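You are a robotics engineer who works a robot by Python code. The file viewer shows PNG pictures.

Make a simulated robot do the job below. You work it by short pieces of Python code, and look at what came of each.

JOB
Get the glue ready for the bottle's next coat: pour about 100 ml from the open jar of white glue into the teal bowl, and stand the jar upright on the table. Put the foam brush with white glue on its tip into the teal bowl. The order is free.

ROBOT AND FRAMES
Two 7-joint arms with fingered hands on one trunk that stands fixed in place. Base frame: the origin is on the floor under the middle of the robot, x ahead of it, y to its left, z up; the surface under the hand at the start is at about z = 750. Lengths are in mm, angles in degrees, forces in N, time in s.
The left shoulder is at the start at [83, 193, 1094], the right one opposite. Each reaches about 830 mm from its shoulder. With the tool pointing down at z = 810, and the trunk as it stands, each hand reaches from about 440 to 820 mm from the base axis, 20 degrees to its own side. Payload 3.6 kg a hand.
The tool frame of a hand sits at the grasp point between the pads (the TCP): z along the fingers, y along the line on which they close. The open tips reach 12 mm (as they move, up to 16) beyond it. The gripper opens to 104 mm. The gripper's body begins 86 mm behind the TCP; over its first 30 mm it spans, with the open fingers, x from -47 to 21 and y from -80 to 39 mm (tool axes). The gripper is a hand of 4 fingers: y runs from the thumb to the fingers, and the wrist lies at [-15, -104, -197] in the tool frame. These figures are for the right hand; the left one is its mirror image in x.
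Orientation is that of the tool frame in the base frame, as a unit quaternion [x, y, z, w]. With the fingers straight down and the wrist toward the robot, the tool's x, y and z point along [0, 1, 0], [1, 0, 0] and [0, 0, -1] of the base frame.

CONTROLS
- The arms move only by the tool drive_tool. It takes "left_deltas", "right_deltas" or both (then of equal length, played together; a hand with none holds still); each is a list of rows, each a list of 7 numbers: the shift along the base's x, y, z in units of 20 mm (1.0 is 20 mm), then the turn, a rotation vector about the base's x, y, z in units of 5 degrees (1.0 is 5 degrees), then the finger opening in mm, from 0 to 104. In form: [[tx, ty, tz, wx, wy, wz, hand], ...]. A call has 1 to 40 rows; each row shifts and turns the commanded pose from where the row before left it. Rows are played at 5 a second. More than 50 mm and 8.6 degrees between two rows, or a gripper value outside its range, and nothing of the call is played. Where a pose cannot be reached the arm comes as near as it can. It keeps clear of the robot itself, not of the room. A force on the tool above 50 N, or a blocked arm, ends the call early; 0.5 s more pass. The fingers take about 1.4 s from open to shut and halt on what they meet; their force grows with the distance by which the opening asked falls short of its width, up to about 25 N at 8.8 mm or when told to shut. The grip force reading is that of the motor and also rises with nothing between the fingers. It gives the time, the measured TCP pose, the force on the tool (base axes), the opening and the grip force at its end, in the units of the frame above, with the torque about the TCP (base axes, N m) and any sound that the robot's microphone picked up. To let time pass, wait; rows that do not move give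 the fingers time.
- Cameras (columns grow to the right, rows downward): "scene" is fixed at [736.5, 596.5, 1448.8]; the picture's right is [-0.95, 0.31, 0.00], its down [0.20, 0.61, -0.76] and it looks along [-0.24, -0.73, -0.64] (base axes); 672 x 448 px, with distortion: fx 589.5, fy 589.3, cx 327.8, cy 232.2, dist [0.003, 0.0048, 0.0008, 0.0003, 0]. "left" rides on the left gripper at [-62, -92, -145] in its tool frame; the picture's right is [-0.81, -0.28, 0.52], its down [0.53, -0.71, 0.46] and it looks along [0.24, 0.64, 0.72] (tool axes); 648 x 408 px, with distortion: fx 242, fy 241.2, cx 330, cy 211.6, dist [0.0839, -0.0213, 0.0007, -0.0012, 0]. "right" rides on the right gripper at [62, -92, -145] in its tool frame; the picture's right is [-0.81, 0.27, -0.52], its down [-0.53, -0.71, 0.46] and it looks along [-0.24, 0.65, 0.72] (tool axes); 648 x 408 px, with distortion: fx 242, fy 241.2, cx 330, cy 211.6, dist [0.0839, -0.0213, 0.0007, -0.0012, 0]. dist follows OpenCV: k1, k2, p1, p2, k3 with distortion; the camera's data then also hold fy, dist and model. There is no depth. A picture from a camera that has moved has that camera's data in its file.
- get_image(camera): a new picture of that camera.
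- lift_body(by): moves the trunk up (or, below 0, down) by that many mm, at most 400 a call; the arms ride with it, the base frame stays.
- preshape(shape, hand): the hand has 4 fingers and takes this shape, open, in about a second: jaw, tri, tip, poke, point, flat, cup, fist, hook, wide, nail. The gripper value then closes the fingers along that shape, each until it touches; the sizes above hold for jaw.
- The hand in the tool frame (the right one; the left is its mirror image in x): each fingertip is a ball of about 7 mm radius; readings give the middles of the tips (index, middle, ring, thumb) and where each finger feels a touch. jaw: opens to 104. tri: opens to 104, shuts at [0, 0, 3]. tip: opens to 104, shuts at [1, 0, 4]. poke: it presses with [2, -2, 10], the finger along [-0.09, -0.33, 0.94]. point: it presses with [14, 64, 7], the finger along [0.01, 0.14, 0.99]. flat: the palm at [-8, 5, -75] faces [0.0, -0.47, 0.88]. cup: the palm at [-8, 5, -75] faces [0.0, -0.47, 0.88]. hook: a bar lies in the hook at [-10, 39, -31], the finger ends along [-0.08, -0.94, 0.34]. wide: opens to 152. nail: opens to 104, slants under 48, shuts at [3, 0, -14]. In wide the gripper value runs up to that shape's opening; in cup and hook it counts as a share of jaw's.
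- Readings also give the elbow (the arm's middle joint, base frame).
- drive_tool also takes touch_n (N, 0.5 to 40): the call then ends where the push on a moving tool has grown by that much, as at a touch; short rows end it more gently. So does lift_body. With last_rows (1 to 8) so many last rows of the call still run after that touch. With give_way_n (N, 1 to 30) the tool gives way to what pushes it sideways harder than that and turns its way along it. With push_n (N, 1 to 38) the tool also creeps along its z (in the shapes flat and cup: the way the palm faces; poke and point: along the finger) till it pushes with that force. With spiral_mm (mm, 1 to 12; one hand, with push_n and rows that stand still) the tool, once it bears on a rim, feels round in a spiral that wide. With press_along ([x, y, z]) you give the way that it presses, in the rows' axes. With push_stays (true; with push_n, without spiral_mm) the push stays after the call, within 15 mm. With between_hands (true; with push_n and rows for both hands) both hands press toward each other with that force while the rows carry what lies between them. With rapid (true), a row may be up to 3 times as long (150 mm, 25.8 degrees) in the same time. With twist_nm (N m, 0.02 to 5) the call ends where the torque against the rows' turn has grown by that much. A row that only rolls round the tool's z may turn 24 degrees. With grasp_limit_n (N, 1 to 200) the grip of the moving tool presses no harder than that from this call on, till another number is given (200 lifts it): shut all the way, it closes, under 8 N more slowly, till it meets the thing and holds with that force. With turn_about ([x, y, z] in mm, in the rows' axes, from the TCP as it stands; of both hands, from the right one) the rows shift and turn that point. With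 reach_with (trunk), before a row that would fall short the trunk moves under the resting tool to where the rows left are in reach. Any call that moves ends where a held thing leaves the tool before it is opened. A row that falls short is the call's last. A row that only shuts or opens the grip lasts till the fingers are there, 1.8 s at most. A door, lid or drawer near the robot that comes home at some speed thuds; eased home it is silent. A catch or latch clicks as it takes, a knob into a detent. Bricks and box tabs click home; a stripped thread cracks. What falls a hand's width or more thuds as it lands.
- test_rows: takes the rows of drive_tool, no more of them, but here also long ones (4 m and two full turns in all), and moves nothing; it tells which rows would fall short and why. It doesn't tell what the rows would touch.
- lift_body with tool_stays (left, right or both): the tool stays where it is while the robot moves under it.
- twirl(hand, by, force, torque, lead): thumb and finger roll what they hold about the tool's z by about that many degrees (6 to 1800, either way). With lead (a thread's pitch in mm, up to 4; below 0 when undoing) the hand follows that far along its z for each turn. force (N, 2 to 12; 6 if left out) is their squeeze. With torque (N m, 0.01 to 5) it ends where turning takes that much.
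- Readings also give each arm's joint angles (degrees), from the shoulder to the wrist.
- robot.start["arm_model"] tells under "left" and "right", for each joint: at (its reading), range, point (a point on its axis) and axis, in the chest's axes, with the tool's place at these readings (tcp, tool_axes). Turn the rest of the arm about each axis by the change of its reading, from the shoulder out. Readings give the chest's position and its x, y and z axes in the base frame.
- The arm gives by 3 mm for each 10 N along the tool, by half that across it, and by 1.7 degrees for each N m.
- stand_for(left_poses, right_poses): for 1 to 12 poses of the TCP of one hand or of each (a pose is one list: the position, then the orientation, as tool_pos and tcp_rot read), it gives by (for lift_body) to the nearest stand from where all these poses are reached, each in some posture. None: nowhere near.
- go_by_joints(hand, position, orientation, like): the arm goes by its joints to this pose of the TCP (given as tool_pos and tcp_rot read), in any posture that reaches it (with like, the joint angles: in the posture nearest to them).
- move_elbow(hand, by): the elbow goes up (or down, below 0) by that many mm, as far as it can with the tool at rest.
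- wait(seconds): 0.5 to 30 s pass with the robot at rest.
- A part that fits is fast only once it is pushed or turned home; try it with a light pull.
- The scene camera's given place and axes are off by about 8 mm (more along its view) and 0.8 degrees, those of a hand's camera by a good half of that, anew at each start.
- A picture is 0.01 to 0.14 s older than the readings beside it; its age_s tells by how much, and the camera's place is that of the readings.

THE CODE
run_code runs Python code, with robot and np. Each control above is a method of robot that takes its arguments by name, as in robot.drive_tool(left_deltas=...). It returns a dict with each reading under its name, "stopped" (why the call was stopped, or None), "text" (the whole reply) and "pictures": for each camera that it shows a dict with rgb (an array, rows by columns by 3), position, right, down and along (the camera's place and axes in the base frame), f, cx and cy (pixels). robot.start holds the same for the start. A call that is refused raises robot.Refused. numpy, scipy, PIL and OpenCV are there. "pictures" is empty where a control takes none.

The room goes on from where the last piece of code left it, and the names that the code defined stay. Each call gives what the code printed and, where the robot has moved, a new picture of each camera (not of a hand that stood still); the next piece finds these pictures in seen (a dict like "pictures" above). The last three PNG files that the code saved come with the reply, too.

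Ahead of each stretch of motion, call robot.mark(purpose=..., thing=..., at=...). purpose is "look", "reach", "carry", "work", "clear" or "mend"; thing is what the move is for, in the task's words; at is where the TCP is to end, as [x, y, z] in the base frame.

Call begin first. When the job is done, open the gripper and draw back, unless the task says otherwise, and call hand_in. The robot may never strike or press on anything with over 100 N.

Request:
begin()

```text
The code runs in /workdir/runs/start0.
time: 0.0
left_tool_pos: [547.4, 246.4, 1090.3]
left_tcp_rot: [0.707, 0.707, 0.0, 0.0]
left_wrist_force: [0.2, -0.2, 0.8]
left_ft_torque: [-0.01, 0.0, -0.03]
left_grip_width: 103.4
left_finger_force: 0.1
left_shape: jaw
left_fingertips: [[-6.3, 57.2, 3.2], [10.9, 58.9, 3.7], [28.4, 59.9, -0.4], [-0.5, -59.0, 2.2]]
left_joint angles: [116.9, 50.4, -43.1, 104.5, 66.9, -106.0, 39.8]
left_elbow: [300.1, 419.8, 1093.2]
right_tool_pos: [555.3, -228.9, 1029.9]
right_tcp_rot: [0.707, 0.707, 0.0, -0.001]
right_wrist_force: [-0.6, -0.1, 0.6]
right_ft_torque: [-0.02, 0.0, -0.01]
right_grip_width: 103.4
right_finger_force: 0.2
right_shape: jaw
right_fingertips: [[5.8, 58.0, 3.0], [-10.9, 59.3, 3.2], [-29.2, 59.5, 0.4], [-0.2, -58.8, 1.8]]
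right_joint angles: [107.7, 50.1, -43.4, 109.1, -118.6, 101.1, -137.2]
right_elbow: [294.6, -417.5, 1056.4]
trunk travel left (down, up): [-325.0, 211.0]
chest position: [66.3, 0.3, 1104.8]
chest axes: [[0.8388, -0.0002, -0.5444], [0.0002, 1.0, 0.0], [0.5444, -0.0001, 0.8388]]
at 0 s; pictures: scene, right, left
```

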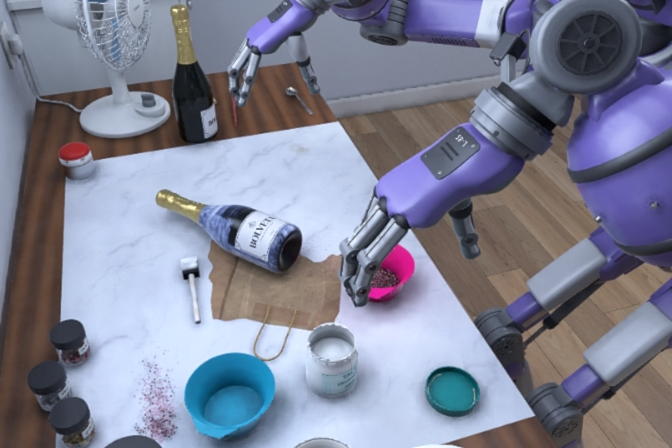

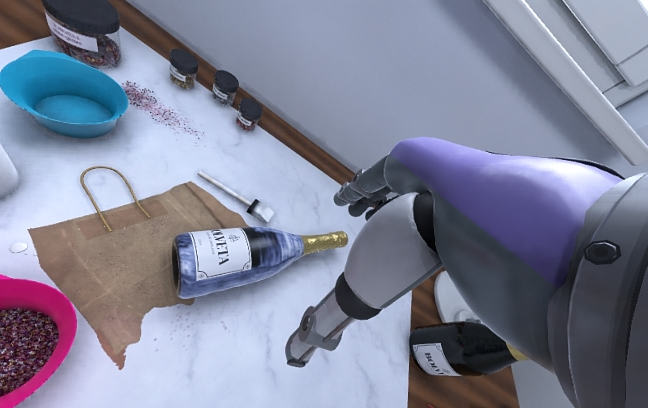

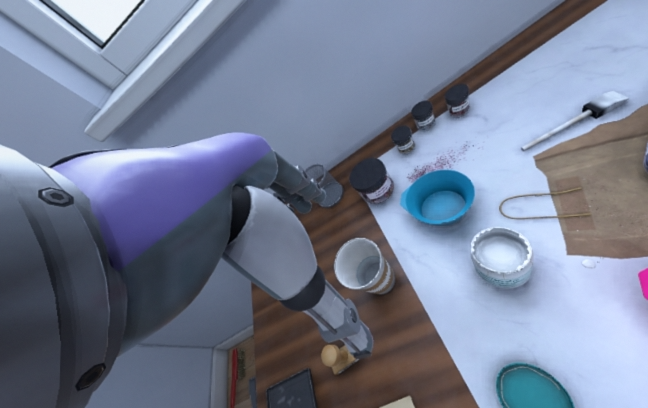

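```python
import numpy as np, cv2, json
from PIL import Image
S=robot.start
print(S.keys())
P0=S['pictures']
for k,v in P0.items():
    print(k,{a:(b if a!='rgb' else b.shape) for a,b in v.items()})
print(S['arm_model'])
def crop(p,box,scale,name,grid=None):
    im=Image.fromarray(p['rgb']).crop(box)
    im=im.resize((im.width*scale,im.height*scale),Image.BICUBIC)
    if grid:
        from PIL import ImageDraw
        d=ImageDraw.Draw(im)
        for x in range((box[0]//grid+1)*grid,box[2],grid):
            X=(x-box[0]+0.5)*scale
            d.line([(X,0),(X,8)],fill=(255,0,0)); d.text((X+2,8),str(x),fill=(255,0,0))
            for y in range((box[1]//grid+1)*grid,box[3],grid):
                Y=(y-box[1]+0.5)*scale
                d.ellipse([X-1,Y-1,X+1,Y+1],fill=(255,0,0))
        for y in range((box[1]//grid+1)*grid,box[3],grid):
            Y=(y-box[1]+0.5)*scale
            d.line([(0,Y),(8,Y)],fill=(255,0,0)); d.text((10,Y-5),str(y),fill=(255,0,0))
    im.save(name)
crop(P0['scene'],(0,0,672,448),2,'a.png')
crop(P0['left'],(320,60,648,408),3,'b.png')
crop(P0['right'],(0,0,400,408),3,'c.png')
```

```text
dict_keys(['stopped', 'text', 'time', 'left_tool_pos', 'left_tcp_rot', 'left_wrist_force', 'left_ft_torque', 'left_grip_width', 'left_finger_force', 'left_shape', 'left_fingertips', 'left_joint angles', 'left_elbow', 'right_tool_pos', 'right_tcp_rot', 'right_wrist_force', 'right_ft_torque', 'right_grip_width', 'right_finger_force', 'right_shape', 'right_fingertips', 'right_joint angles', 'right_elbow', 'trunk travel left (down, up)', 'chest position', 'chest axes', 'pictures', 'arm_model'])
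scene {'position': array([ 736.5,  596.5, 1448.8]), 'right': array([-0.9512,  0.3087,  0.    ]), 'down': array([ 0.1991,  0.6134, -0.7642]), 'along': array([-0.2359, -0.7269, -0.6449]), 'f': 589.5, 'cx': 327.8, 'cy': 232.2, 'fy': 589.3, 'dist': array([0.003 , 0.0048, 0.0008, 0.0003, 0.    ]), 'model': 'radial', 'age_s': 0.044, 'rgb': (448, 672, 3)}
right {'position': array([ 465.5, -167.2, 1175.1]), 'right': array([ 0.2757, -0.8098,  0.5179]), 'down': array([-0.713 , -0.5337, -0.4548]), 'along': array([ 0.6447, -0.2439, -0.7245]), 'f': 242.0, 'cx': 330.0, 'cy': 211.6, 'fy': 241.2, 'dist': array([ 0.0839, -0.0213,  0.0007, -0.0012,  0.    ]), 'model': 'radial', 'age_s': 0.049, 'rgb': (408, 648, 3)}
left {'position': array([ 455. ,  185.3, 1233.5]), 'right': array([-0.2754, -0.811 , -0.5162]), 'down': array([-0.7134,  0.5323, -0.4558]), 'along': array([ 0.6444,  0.2427, -0.7251]), 'f': 242.0, 'cx': 330.0, 'cy': 211.6, 'fy': 241.2, 'dist': array([ 0.0839, -0.0213,  0.0007, -0.0012,  0.    ]), 'model': 'radial', 'age_s': 0.019, 'rgb': (408, 648, 3)}
{'left': {'at': [116.93, 50.44, -43.13, 104.47, 66.91, -106.03, 39.79], 'range': [[-66.0, 170.0], [-23.0, 147.0], [-147.0, 147.0], [2.0, 144.0], [-164.0, 164.0], [-115.0, 115.0], [-172.0, 172.0]], 'point': [[20.0, 124.6, 0.0], [20.0, 192.6, 0.0], [73.2, 264.8, 27.0], [201.2, 420.5, 115.9], [217.6, 382.4, 203.3], [216.3, 262.2, 357.8], [268.0, 262.1, 339.0]], 'axis': [[0.0, -1.0, 0.0], [-0.4528, 0.0, 0.8916], [-0.5678, -0.771, -0.2884], [0.8112, -0.4648, -0.3547], [0.0069, 0.6142, -0.7891], [-0.2196, -0.769, -0.6004], [-0.9395, 0.001, 0.3425]], 'slides': [False, False, False, False, False, False, False], 'tcp': [411.3, 246.9, 249.2], 'tool_axes': [[0.0006, 1.0, -0.0012], [0.8389, 0.0002, 0.5442], [0.5442, -0.0014, -0.8389]]}, 'right':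 {'at': [107.7, 50.15, -43.36, 109.14, -118.62, 101.08, -137.17], 'range': [[-66.0, 170.0], [-23.0, 147.0], [-147.0, 147.0], [2.0, 144.0], [-164.0, 164.0], [-115.0, 115.0], [-172.0, 172.0]], 'point': [[20.0, -124.6, 0.0], [20.0, -192.6, 0.0], [77.2, -264.5, 18.2], [218.7, -419.3, 85.6], [244.2, -374.7, 167.5], [257.0, -244.0, 312.8], [308.7, -244.0, 294.0]], 'axis': [[0.0, -1.0, 0.0], [0.304, 0.0, -0.9527], [0.6105, -0.7677, 0.1948], [-0.7404, -0.4659, 0.4845], [0.0654, 0.6674, 0.7418], [-0.2325, 0.7331, -0.6391], [0.9397, 0.0, -0.3419]], 'slides': [False, False, False, False, False, False, False], 'tcp': [452.1, -229.0, 204.3], 'tool_axes': [[-0.0001, 1.0, -0.0003], [0.8386, 0.0002, 0.5448], [0.5448, -0.0002, -0.8386]]}}
at 0 s; pictures: a.png, b.png, c.png
```

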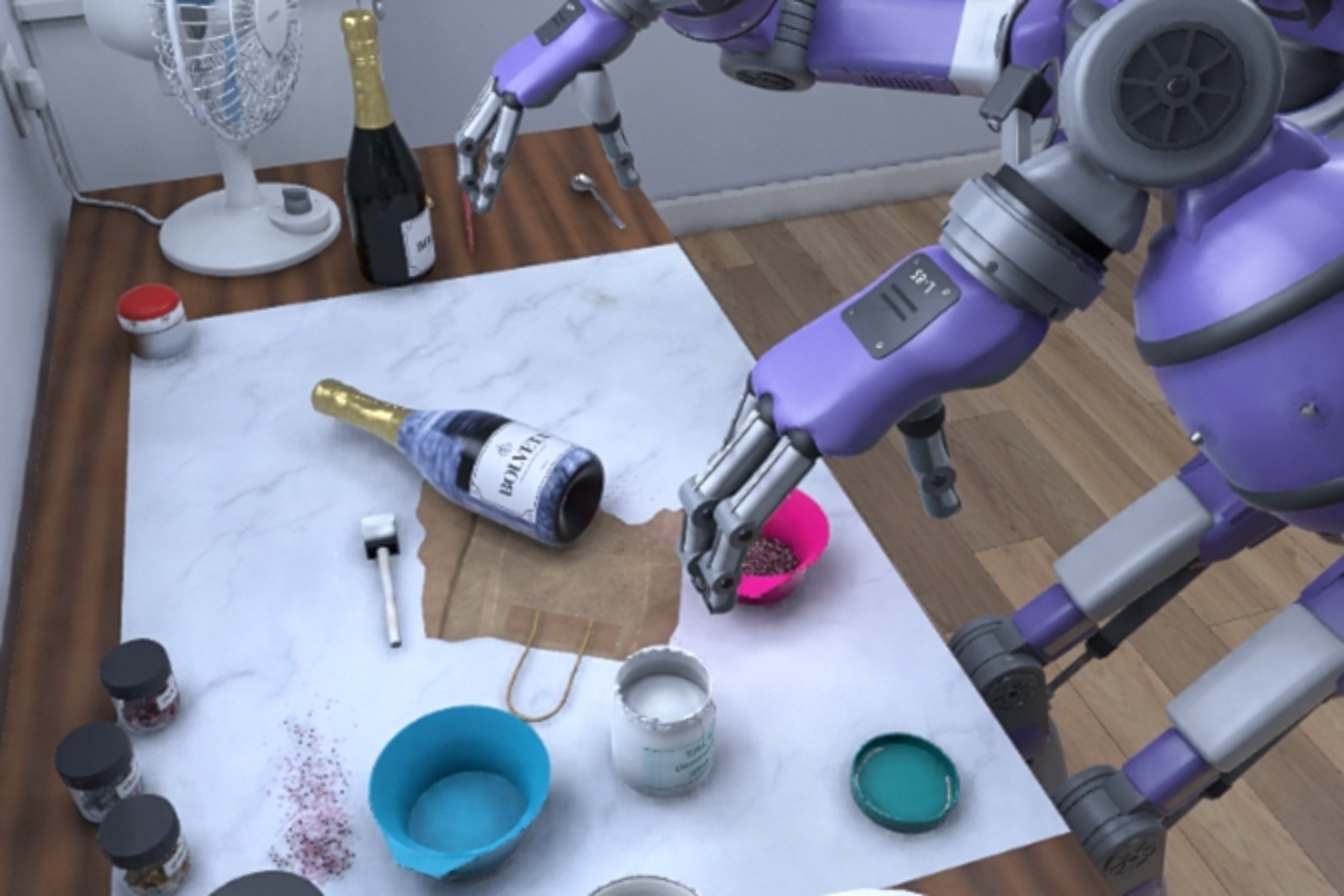

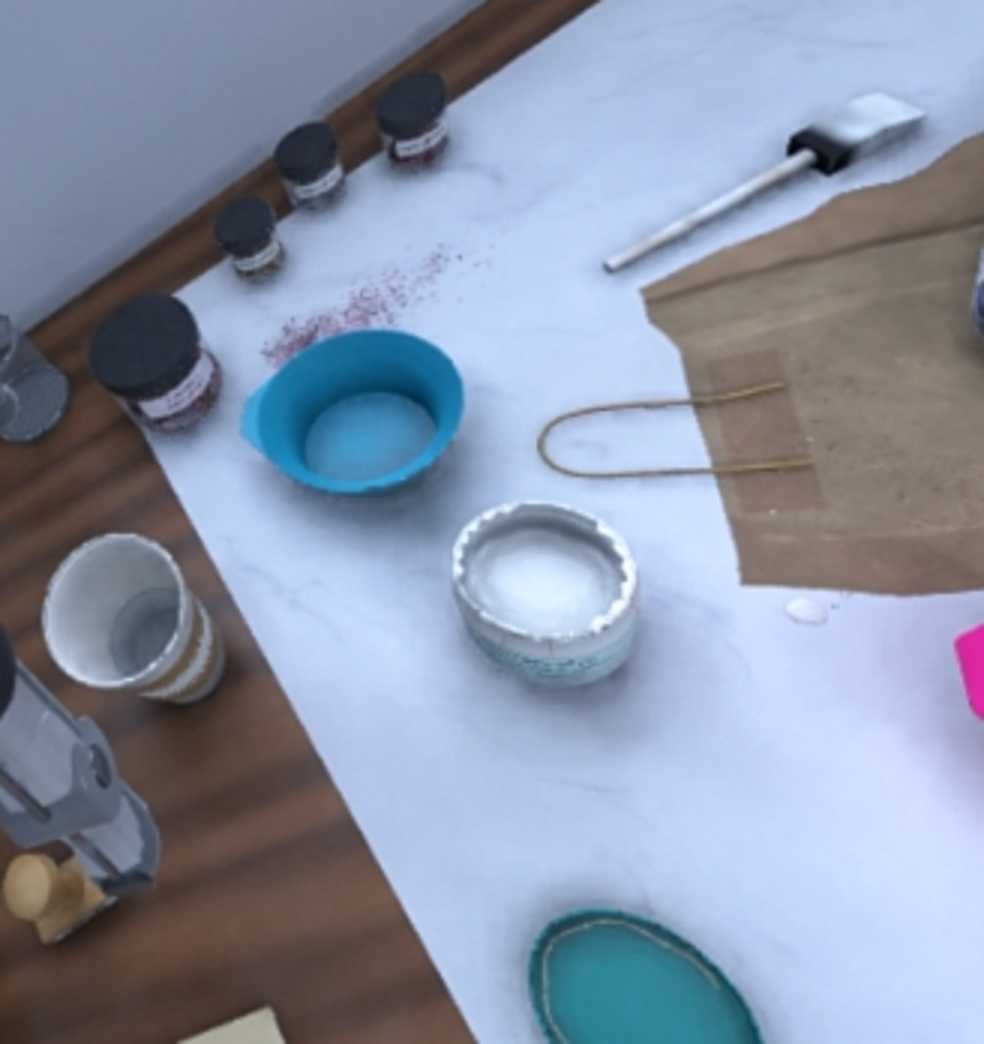

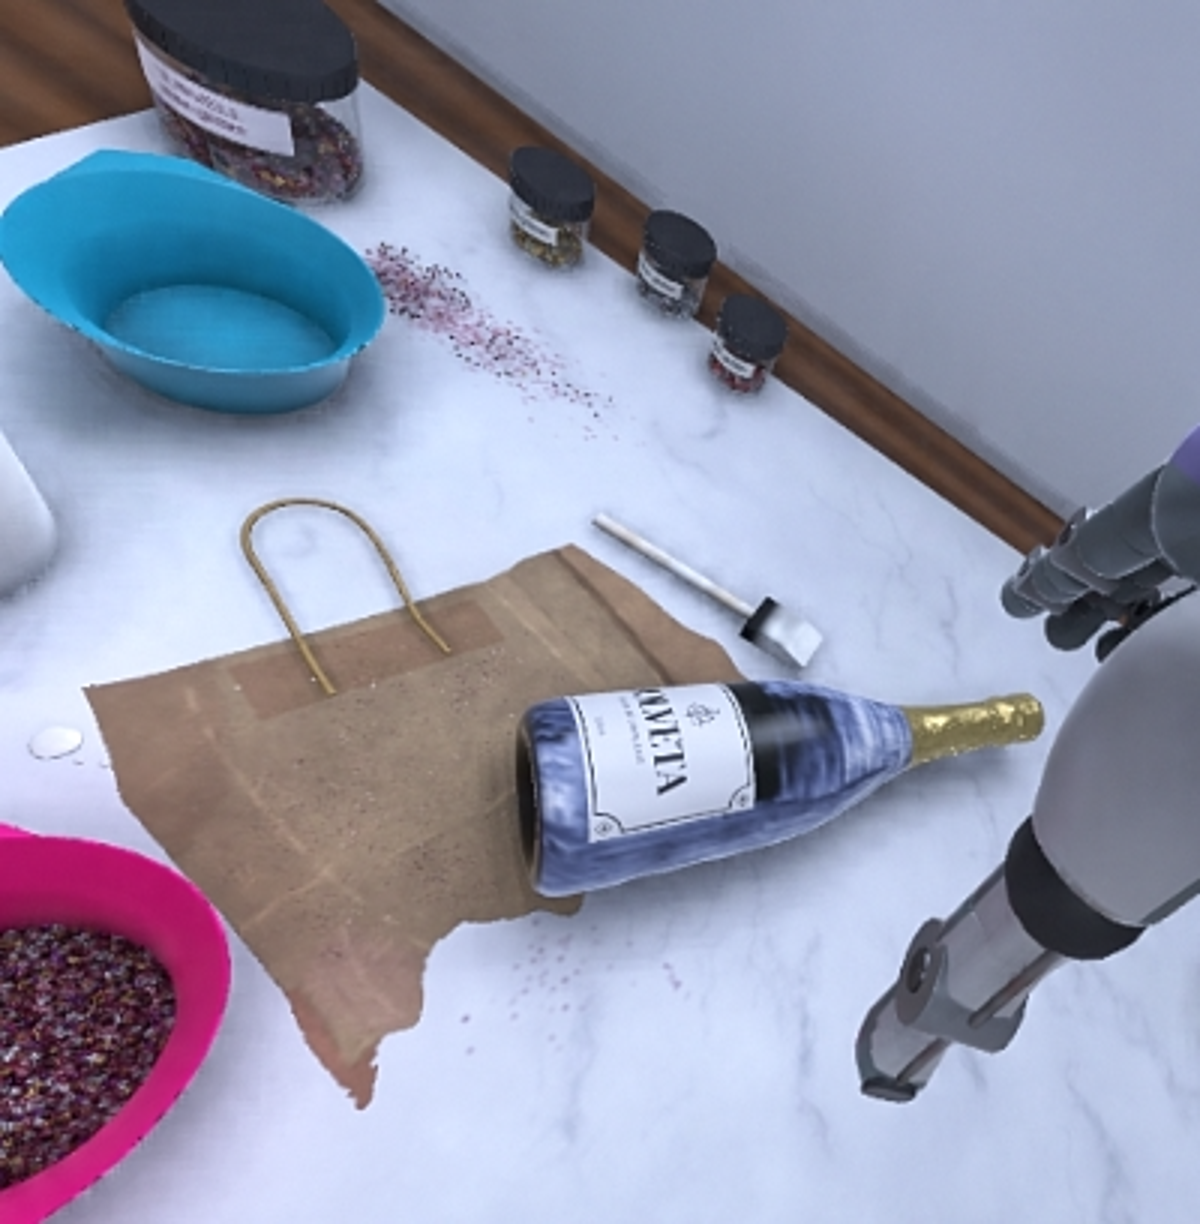

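```python
from scipy.spatial.transform import Rotation as Rot
from scipy.optimize import least_squares
def avg(cam,n=6):
    ps=[]
    for i in range(n):
        r=robot.get_image(camera=cam)
        p=r['pictures'][cam] if 'pictures' in r else r
        ps.append(p)
    q=dict(ps[-1]); q['rgb']=np.mean([p['rgb'].astype(float) for p in ps],0).round().astype(np.uint8)
    return q
def Kof(p): return np.array([[p['f'],0,p['cx']],[0,p['fy'],p['cy']],[0,0,1.]])
def Rof(p): 
    R=np.array([p['right'],p['down'],p['along']],float)
    u,s,vt=np.linalg.svd(R); return u@vt
def proj(p,X):
    X=np.atleast_2d(np.array(X,float))
    c=(X-p['position'])@Rof(p).T
    uv,_=cv2.projectPoints(c.reshape(-1,1,3),np.zeros(3),np.zeros(3),Kof(p),np.array(p['dist'],float))
    return uv.reshape(-1,2)
def ray(p,uv):
    uv=np.array(uv,float).reshape(-1,1,2)
    n=cv2.undistortPointsIter(uv,Kof(p),np.array(p['dist'],float),None,None,(cv2.TERM_CRITERIA_COUNT|cv2.TERM_CRITERIA_EPS,100,1e-9)).reshape(-1,2)
    d=np.c_[n,np.ones(len(n))]@Rof(p)
    return d/np.linalg.norm(d,axis=1,keepdims=True)
def onz(p,uv,z):
    d=ray(p,uv); t=(z-p['position'][2])/d[:,2]
    return p['position']+d*t[:,None]
def tri(obs):
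    A=np.zeros((3,3));b=np.zeros(3)
    for p,uv in obs:
        d=ray(p,uv)[0]; M=np.eye(3)-np.outer(d,d); A+=M; b+=M@p['position']
    X=np.linalg.solve(A,b)
    return X,[ (proj(p,X)[0]-np.array(uv)).round(1) for p,uv in obs]
A0={c:avg(c) for c in ['scene','left','right']}
crop(A0['scene'],(170,300,380,448),6,'a.png',10)
crop(A0['left'],(390,160,550,300),8,'b.png',10)
crop(A0['right'],(0,30,170,220),6,'c.png',10)
```

```text
at 0 s; pictures: a.png, b.png, c.png
```

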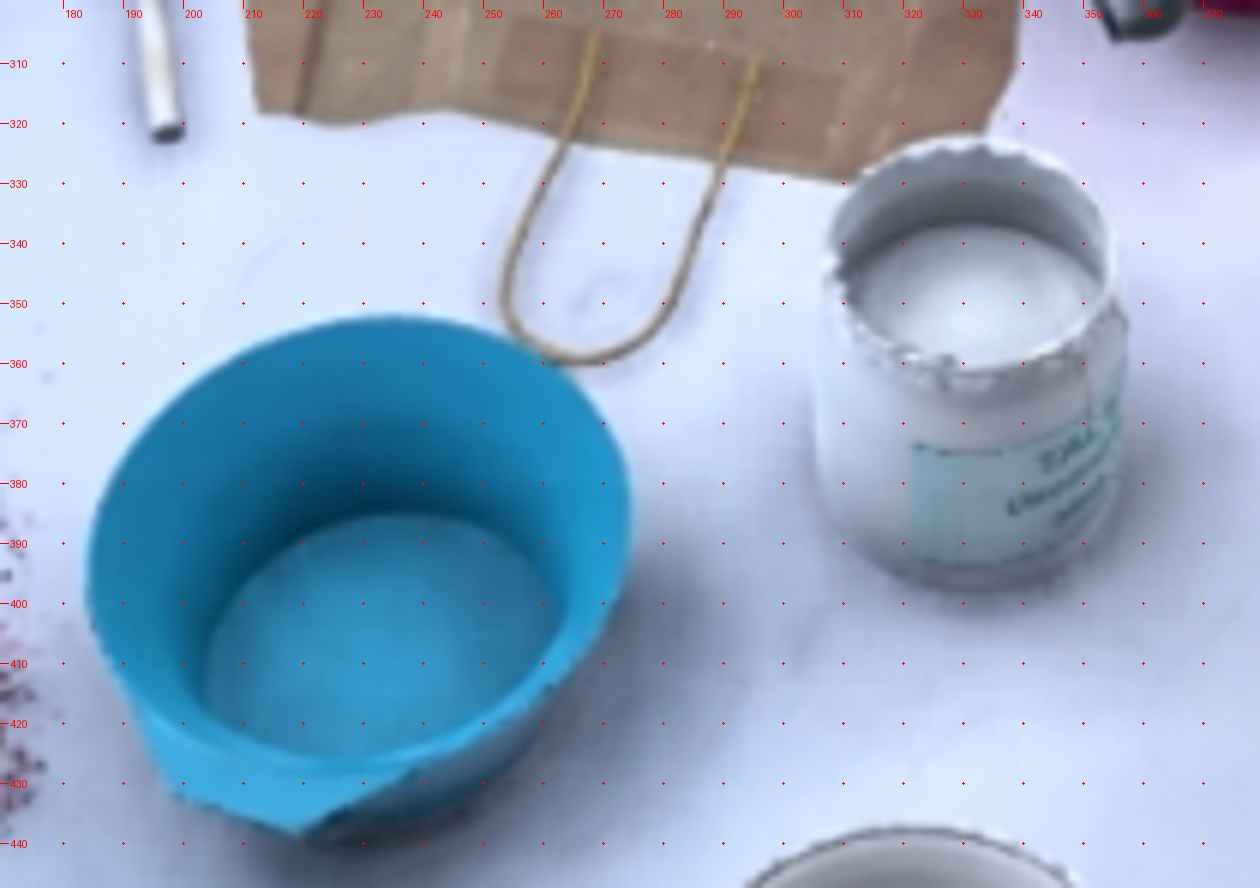

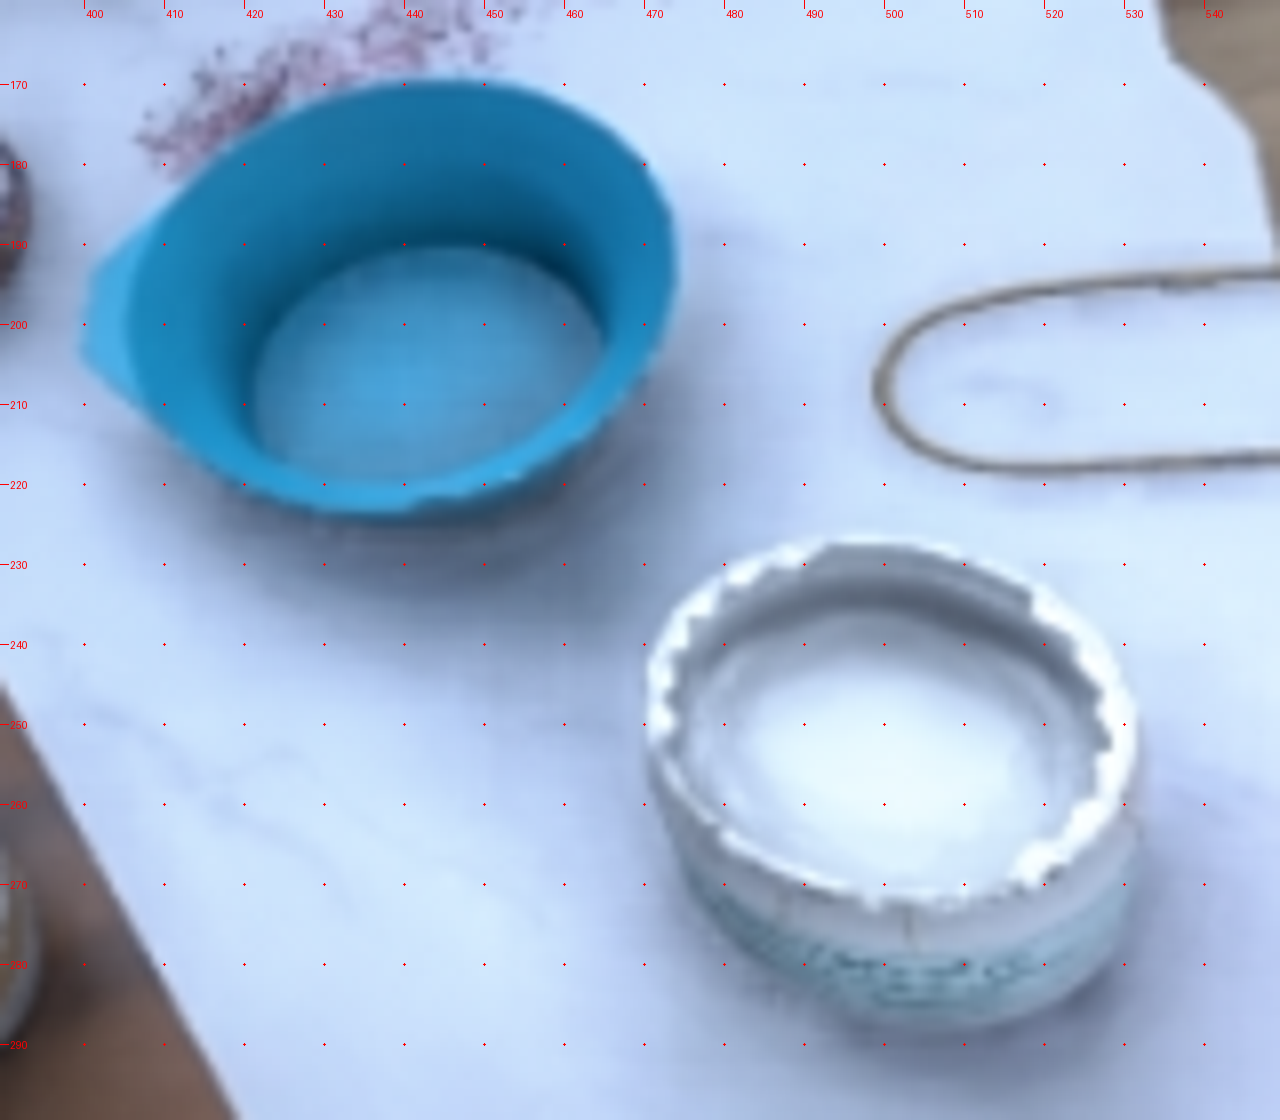

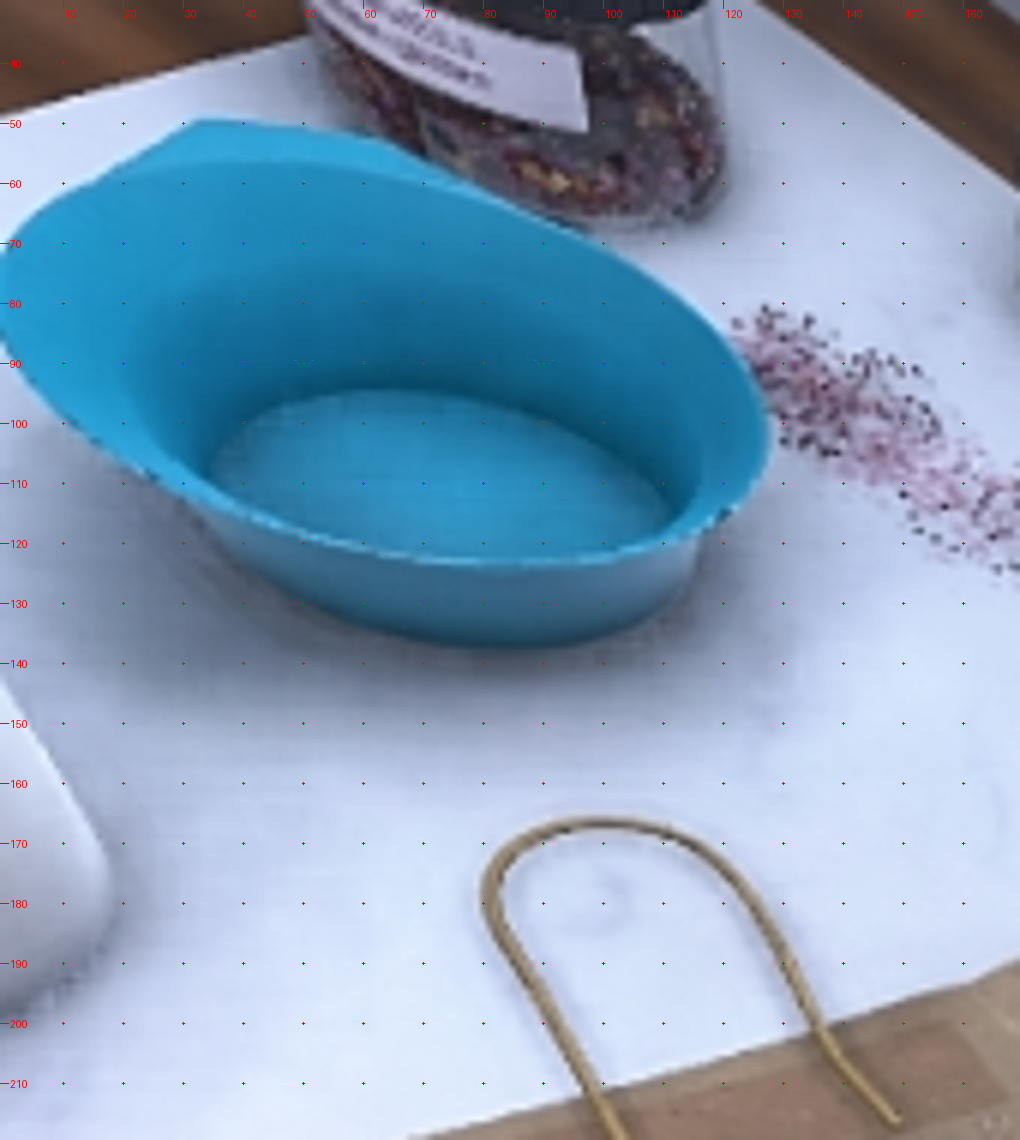

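```python
crop(A0['scene'],(160,225,360,345),6,'a.png',10)
crop(A0['left'],(505,80,648,280),6,'b.png',10)
crop(A0['right'],(0,150,290,290),5,'c.png',10)
```

```text
at 0 s; pictures: a.png, b.png, c.png
```

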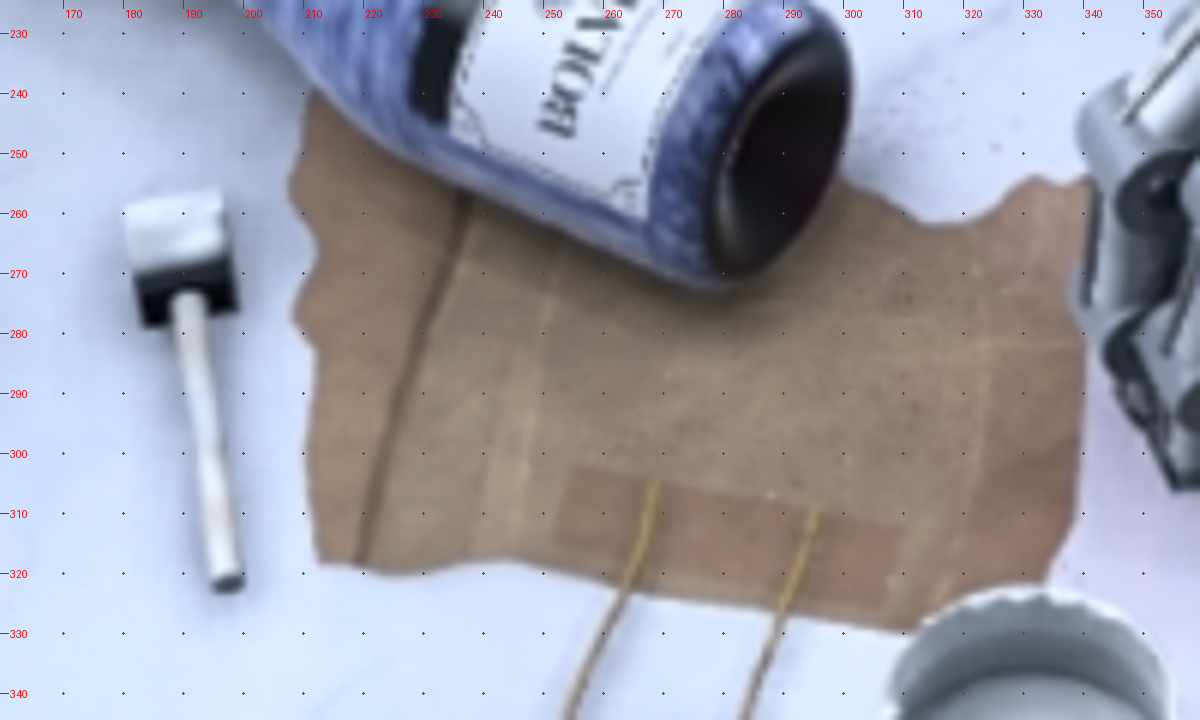

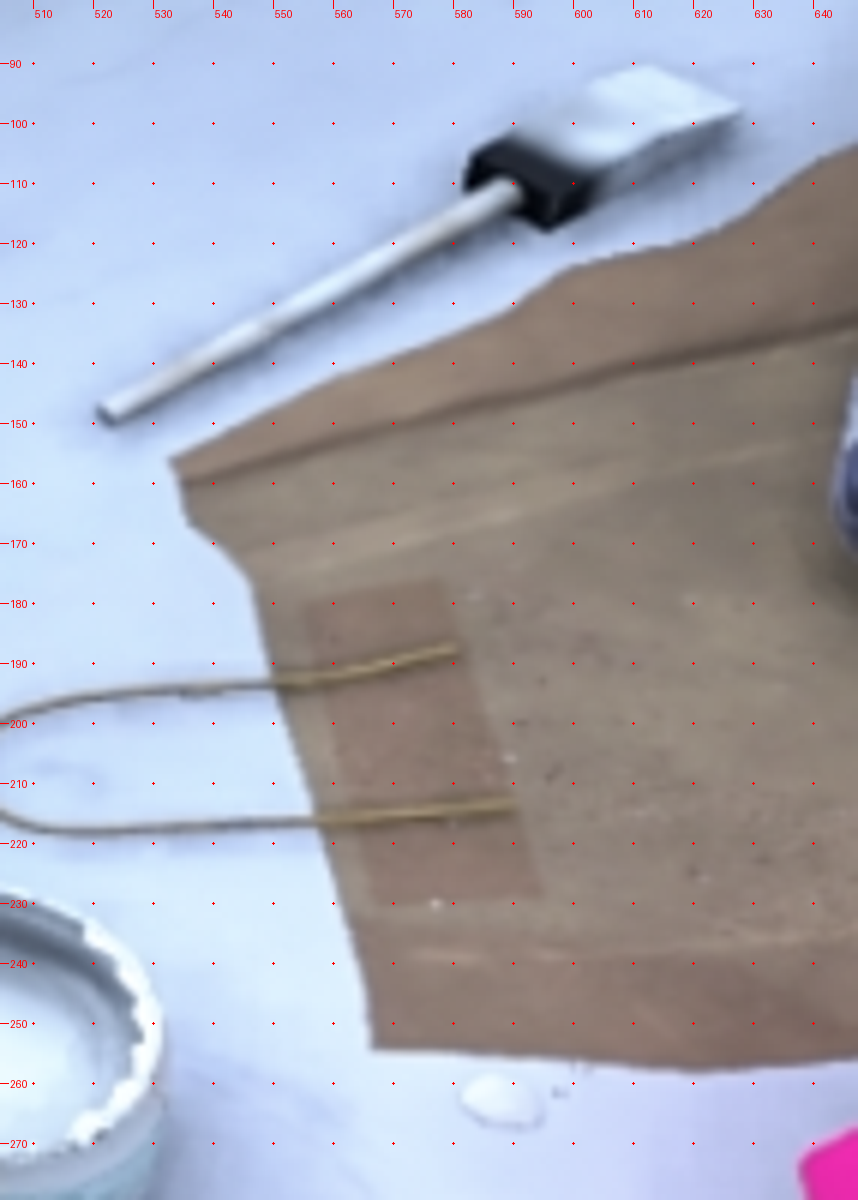

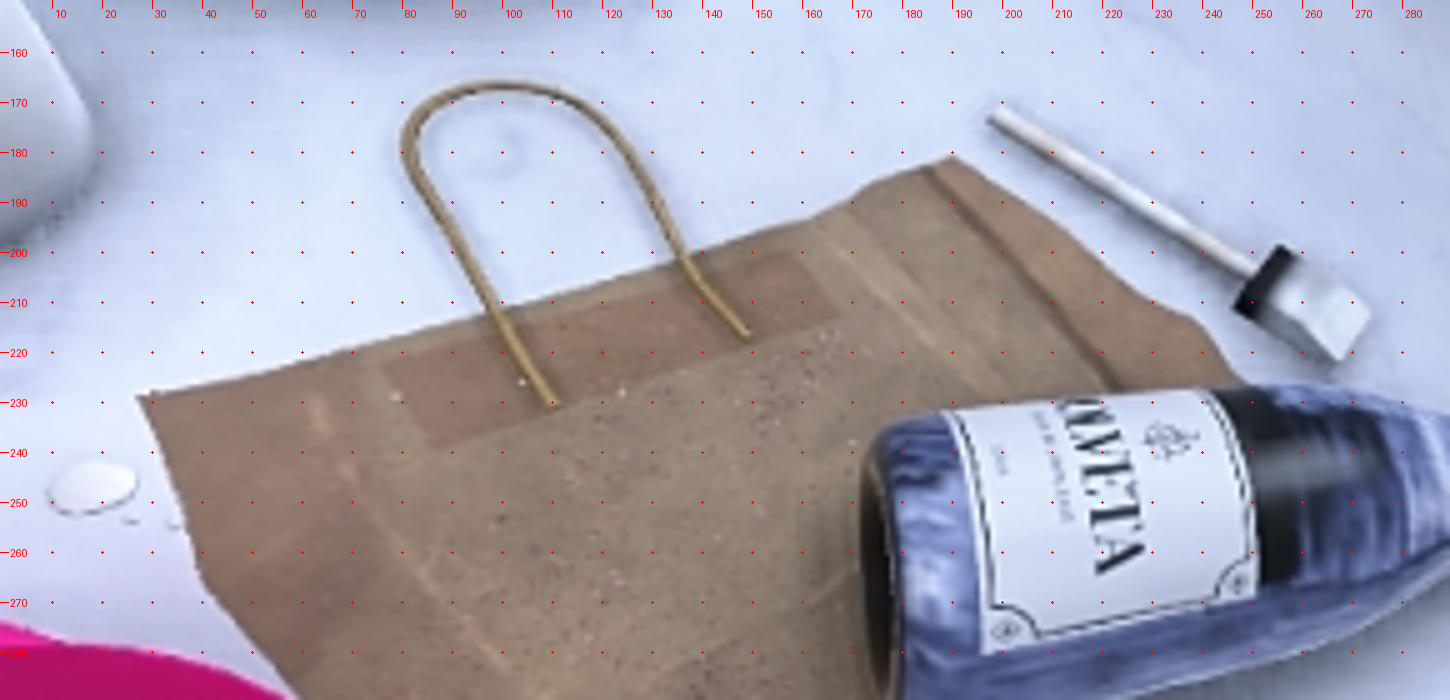

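```python
pts={
'cordA':dict(scene=(268.5,304.5),left=(580.7,187.6),right=(149,216.5)),
'cordB':dict(scene=(295.3,309),left=(590,213.3),right=(110,230.8)),
'pc1':dict(scene=(212.5,318.2),left=(532.6,155.8),right=(190,180.6)),
'pc2':dict(left=(566.5,254.2),right=(26.8,228.8)),
'sp1':dict(scene=(288,307),left=(589.3,205.7),right=(124,227.8)),
'sp2':dict(left=(577,230),right=(78.7,228.7)),
'hend':dict(scene=(197.2,321.5),left=(522,148.7),right=(198,172.5)),
'tab1':dict(scene=(219,438.3),left=(399.3,203),right=(32.5,49.3)),
'tab2':dict(scene=(198,431.5),left=(401,193.5),right=(63,53)),
'tipfar':dict(scene=(180.5,258.5),left=(612.5,90.5),right=(273.7,212)),
'tipnear':dict(scene=(196,256.5),left=(628,97.3),right=(267.5,222)),
'junc':dict(scene=(191,274.5),left=(589.5,111)),
}
for k,v in pts.items():
    X,e=tri([(A0[c],uv) for c,uv in v.items()]); print(k,X.round(1),e)
crop(A0['scene'],(200,0,500,320),4,'a.png',10)
crop(A0['left'],(330,60,500,220),6,'b.png',10)
crop(A0['right'],(90,0,380,270),4,'c.png',10)
```

```text
cordA [628.4 -46.4 761.2] [array([-0.9, -3.3]), array([-4.1,  3.8]), array([1.9, 0.3])]
cordB [589.5 -26.1 758.3] [array([-0.6, -3.2]), array([-3.9,  3.9]), array([ 3. , -0.2])]
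pc1 [717.9 -47.7 758.4] [array([-1.1, -3.3]), array([-2.9,  3.6]), array([1.3, 0.2])]
pc2 [551.4  32.2 767. ] [array([1.4, 1.3]), array([ 1.8, -1.5])]
sp1 [599.9 -34.4 758. ] [array([-1. , -3.2]), array([-3.9,  3.7]), array([2. , 0.2])]
sp2 [574.4  -1.3 766.6] [array([1.4, 1.3]), array([ 1.6, -1.5])]
hend [741.1 -47.3 759. ] [array([-0.7, -3.2]), array([-2.7,  3.6]), array([1.6, 0. ])]
tab1 [744.2 189.1 807.8] [array([-2.1, -4.7]), array([-2.1,  3.6]), array([3.7, 1.3])]
tab2 [766.3 173.5 806.6] [array([-1.4, -3.4]), array([-1.8,  2. ]), array([1.7, 1.6])]
tipfar [ 748.1 -196.   763.6] [array([-1.2, -3.2]), array([-3.4,  4.3]), array([0.5, 0.1])]
tipnear [ 722.4 -195.8  761.8] [array([-1.5, -3.4]), array([-3.4,  4.9]), array([ 0.5, -0.1])]
junc [ 737.8 -155.8  759.1] [array([-2.1, -3.1]), array([-2.,  4.])]
at 0 s; pictures: a.png, b.png, c.png
```

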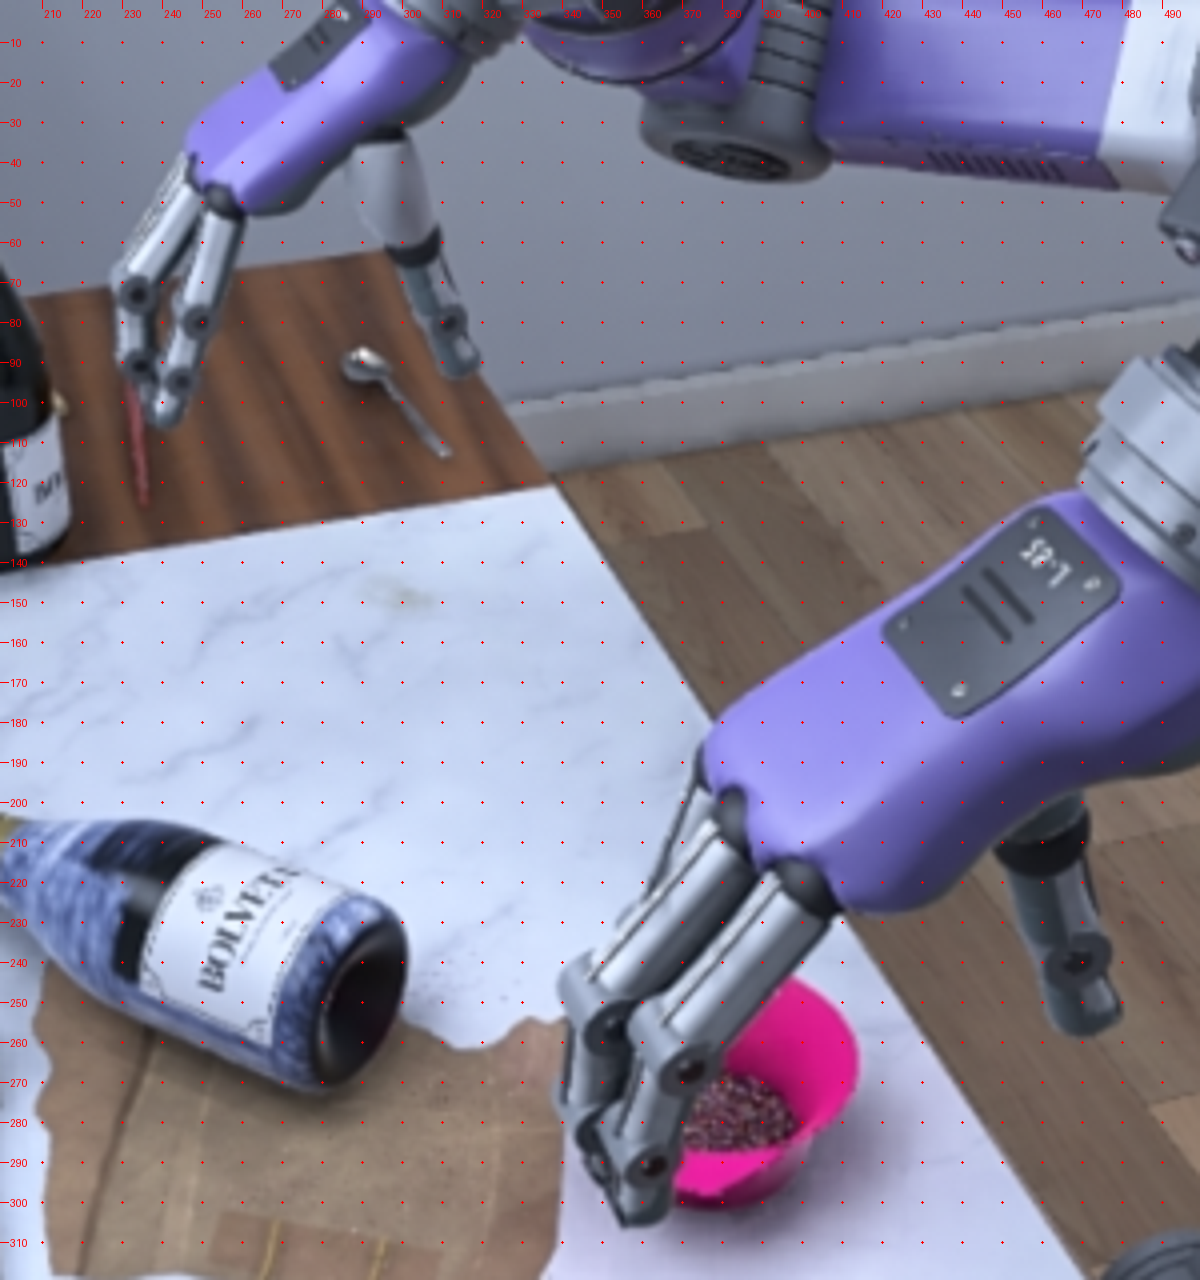

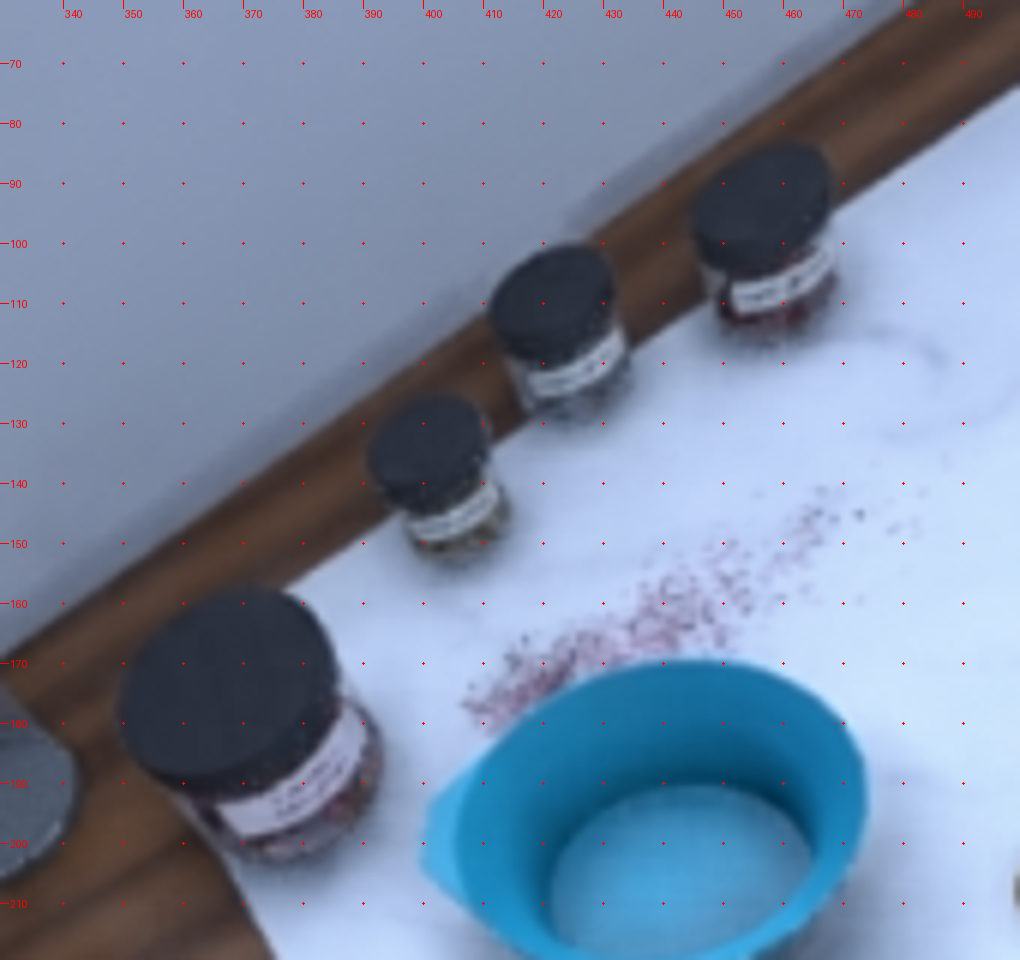

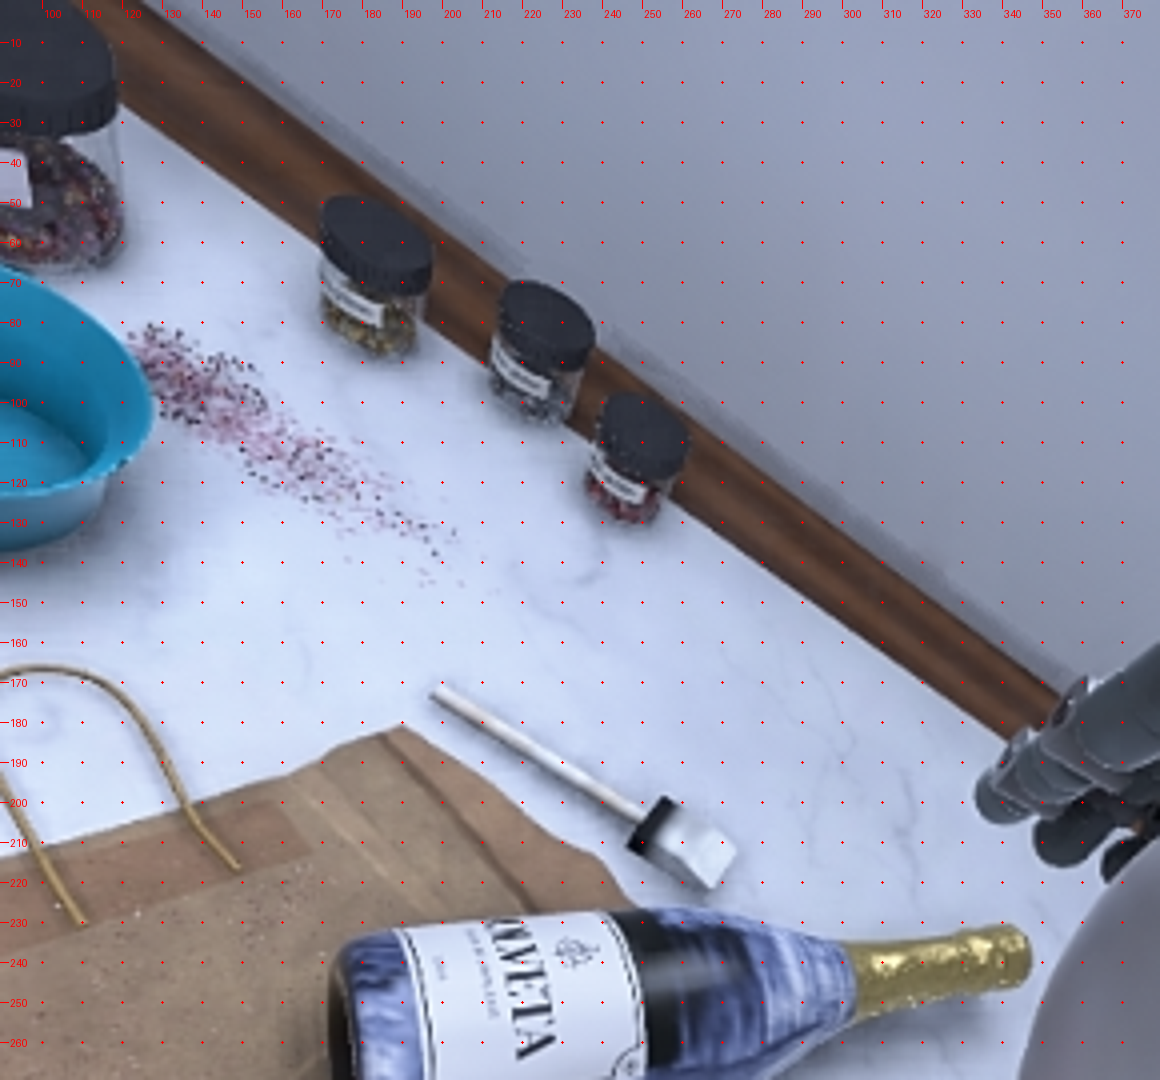

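```python
def tipsW(r,h):
    R=Rot.from_quat(r[h+'_tcp_rot']); return R.apply(np.array(r[h+'_fingertips']))+np.array(r[h+'_tool_pos'])
from PIL import ImageDraw
def overlay(p,box,scale,name,curves=(),dots=(),balls=()):
    im=Image.fromarray(p['rgb']).crop(box); im=im.resize((im.width*scale,im.height*scale),Image.BICUBIC)
    d=ImageDraw.Draw(im)
    T=lambda uv:[((u-box[0]+0.5)*scale,(v-box[1]+0.5)*scale) for u,v in uv]
    cols=[(255,0,0),(0,200,0),(255,200,0),(255,0,255),(0,0,255)]
    for i,c in enumerate(curves): d.line(T(proj(p,c)),fill=cols[i%5])
    for X in dots:
        for x,y in T(proj(p,X)): d.ellipse([x-2,y-2,x+2,y+2],fill=(255,0,0))
    for X,r in balls:
        x,y=T(proj(p,X))[0]; rr=r*p['f']/((np.array(X)-p['position'])@p['along'])*scale
        d.ellipse([x-rr,y-rr,x+rr,y+rr],outline=(255,0,0))
    if name: im.save(name)
    return im
tl=tipsW(S,'left'); tr=tipsW(S,'right')
print(proj(A0['scene'],tl),proj(A0['scene'],tr),proj(A0['left'],tl),proj(A0['right'],tr))
overlay(A0['scene'],(200,0,500,320),4,'a.png',balls=[(x,7) for x in np.r_[tl,tr]])
overlay(A0['left'],(230,130,430,400),4,'b.png',balls=[(x,7) for x in tl])
overlay(A0['right'],(230,130,430,400),4,'c.png',balls=[(x,7) for x in tr])
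```

```text
[[345.19537529 267.7135044 ]
 [349.88702661 281.59598892]
 [355.88349014 292.44002742]
 [465.79309623 244.31682493]] [[238.57590546  97.71256684]
 [235.60823803  93.12652035]
 [233.01552334  86.344064  ]
 [310.93646417  84.44854027]] [[318.70408017 199.50310032]
 [303.49067605 208.71133099]
 [285.63688737 216.02723993]
 [359.11702526 341.78072543]] [[340.31060259 202.55513657]
 [355.13173428 211.57527845]
 [372.54320249 220.60306122]
 [299.35415947 347.54804375]]
at 0 s; pictures: a.png, b.png, c.png
```

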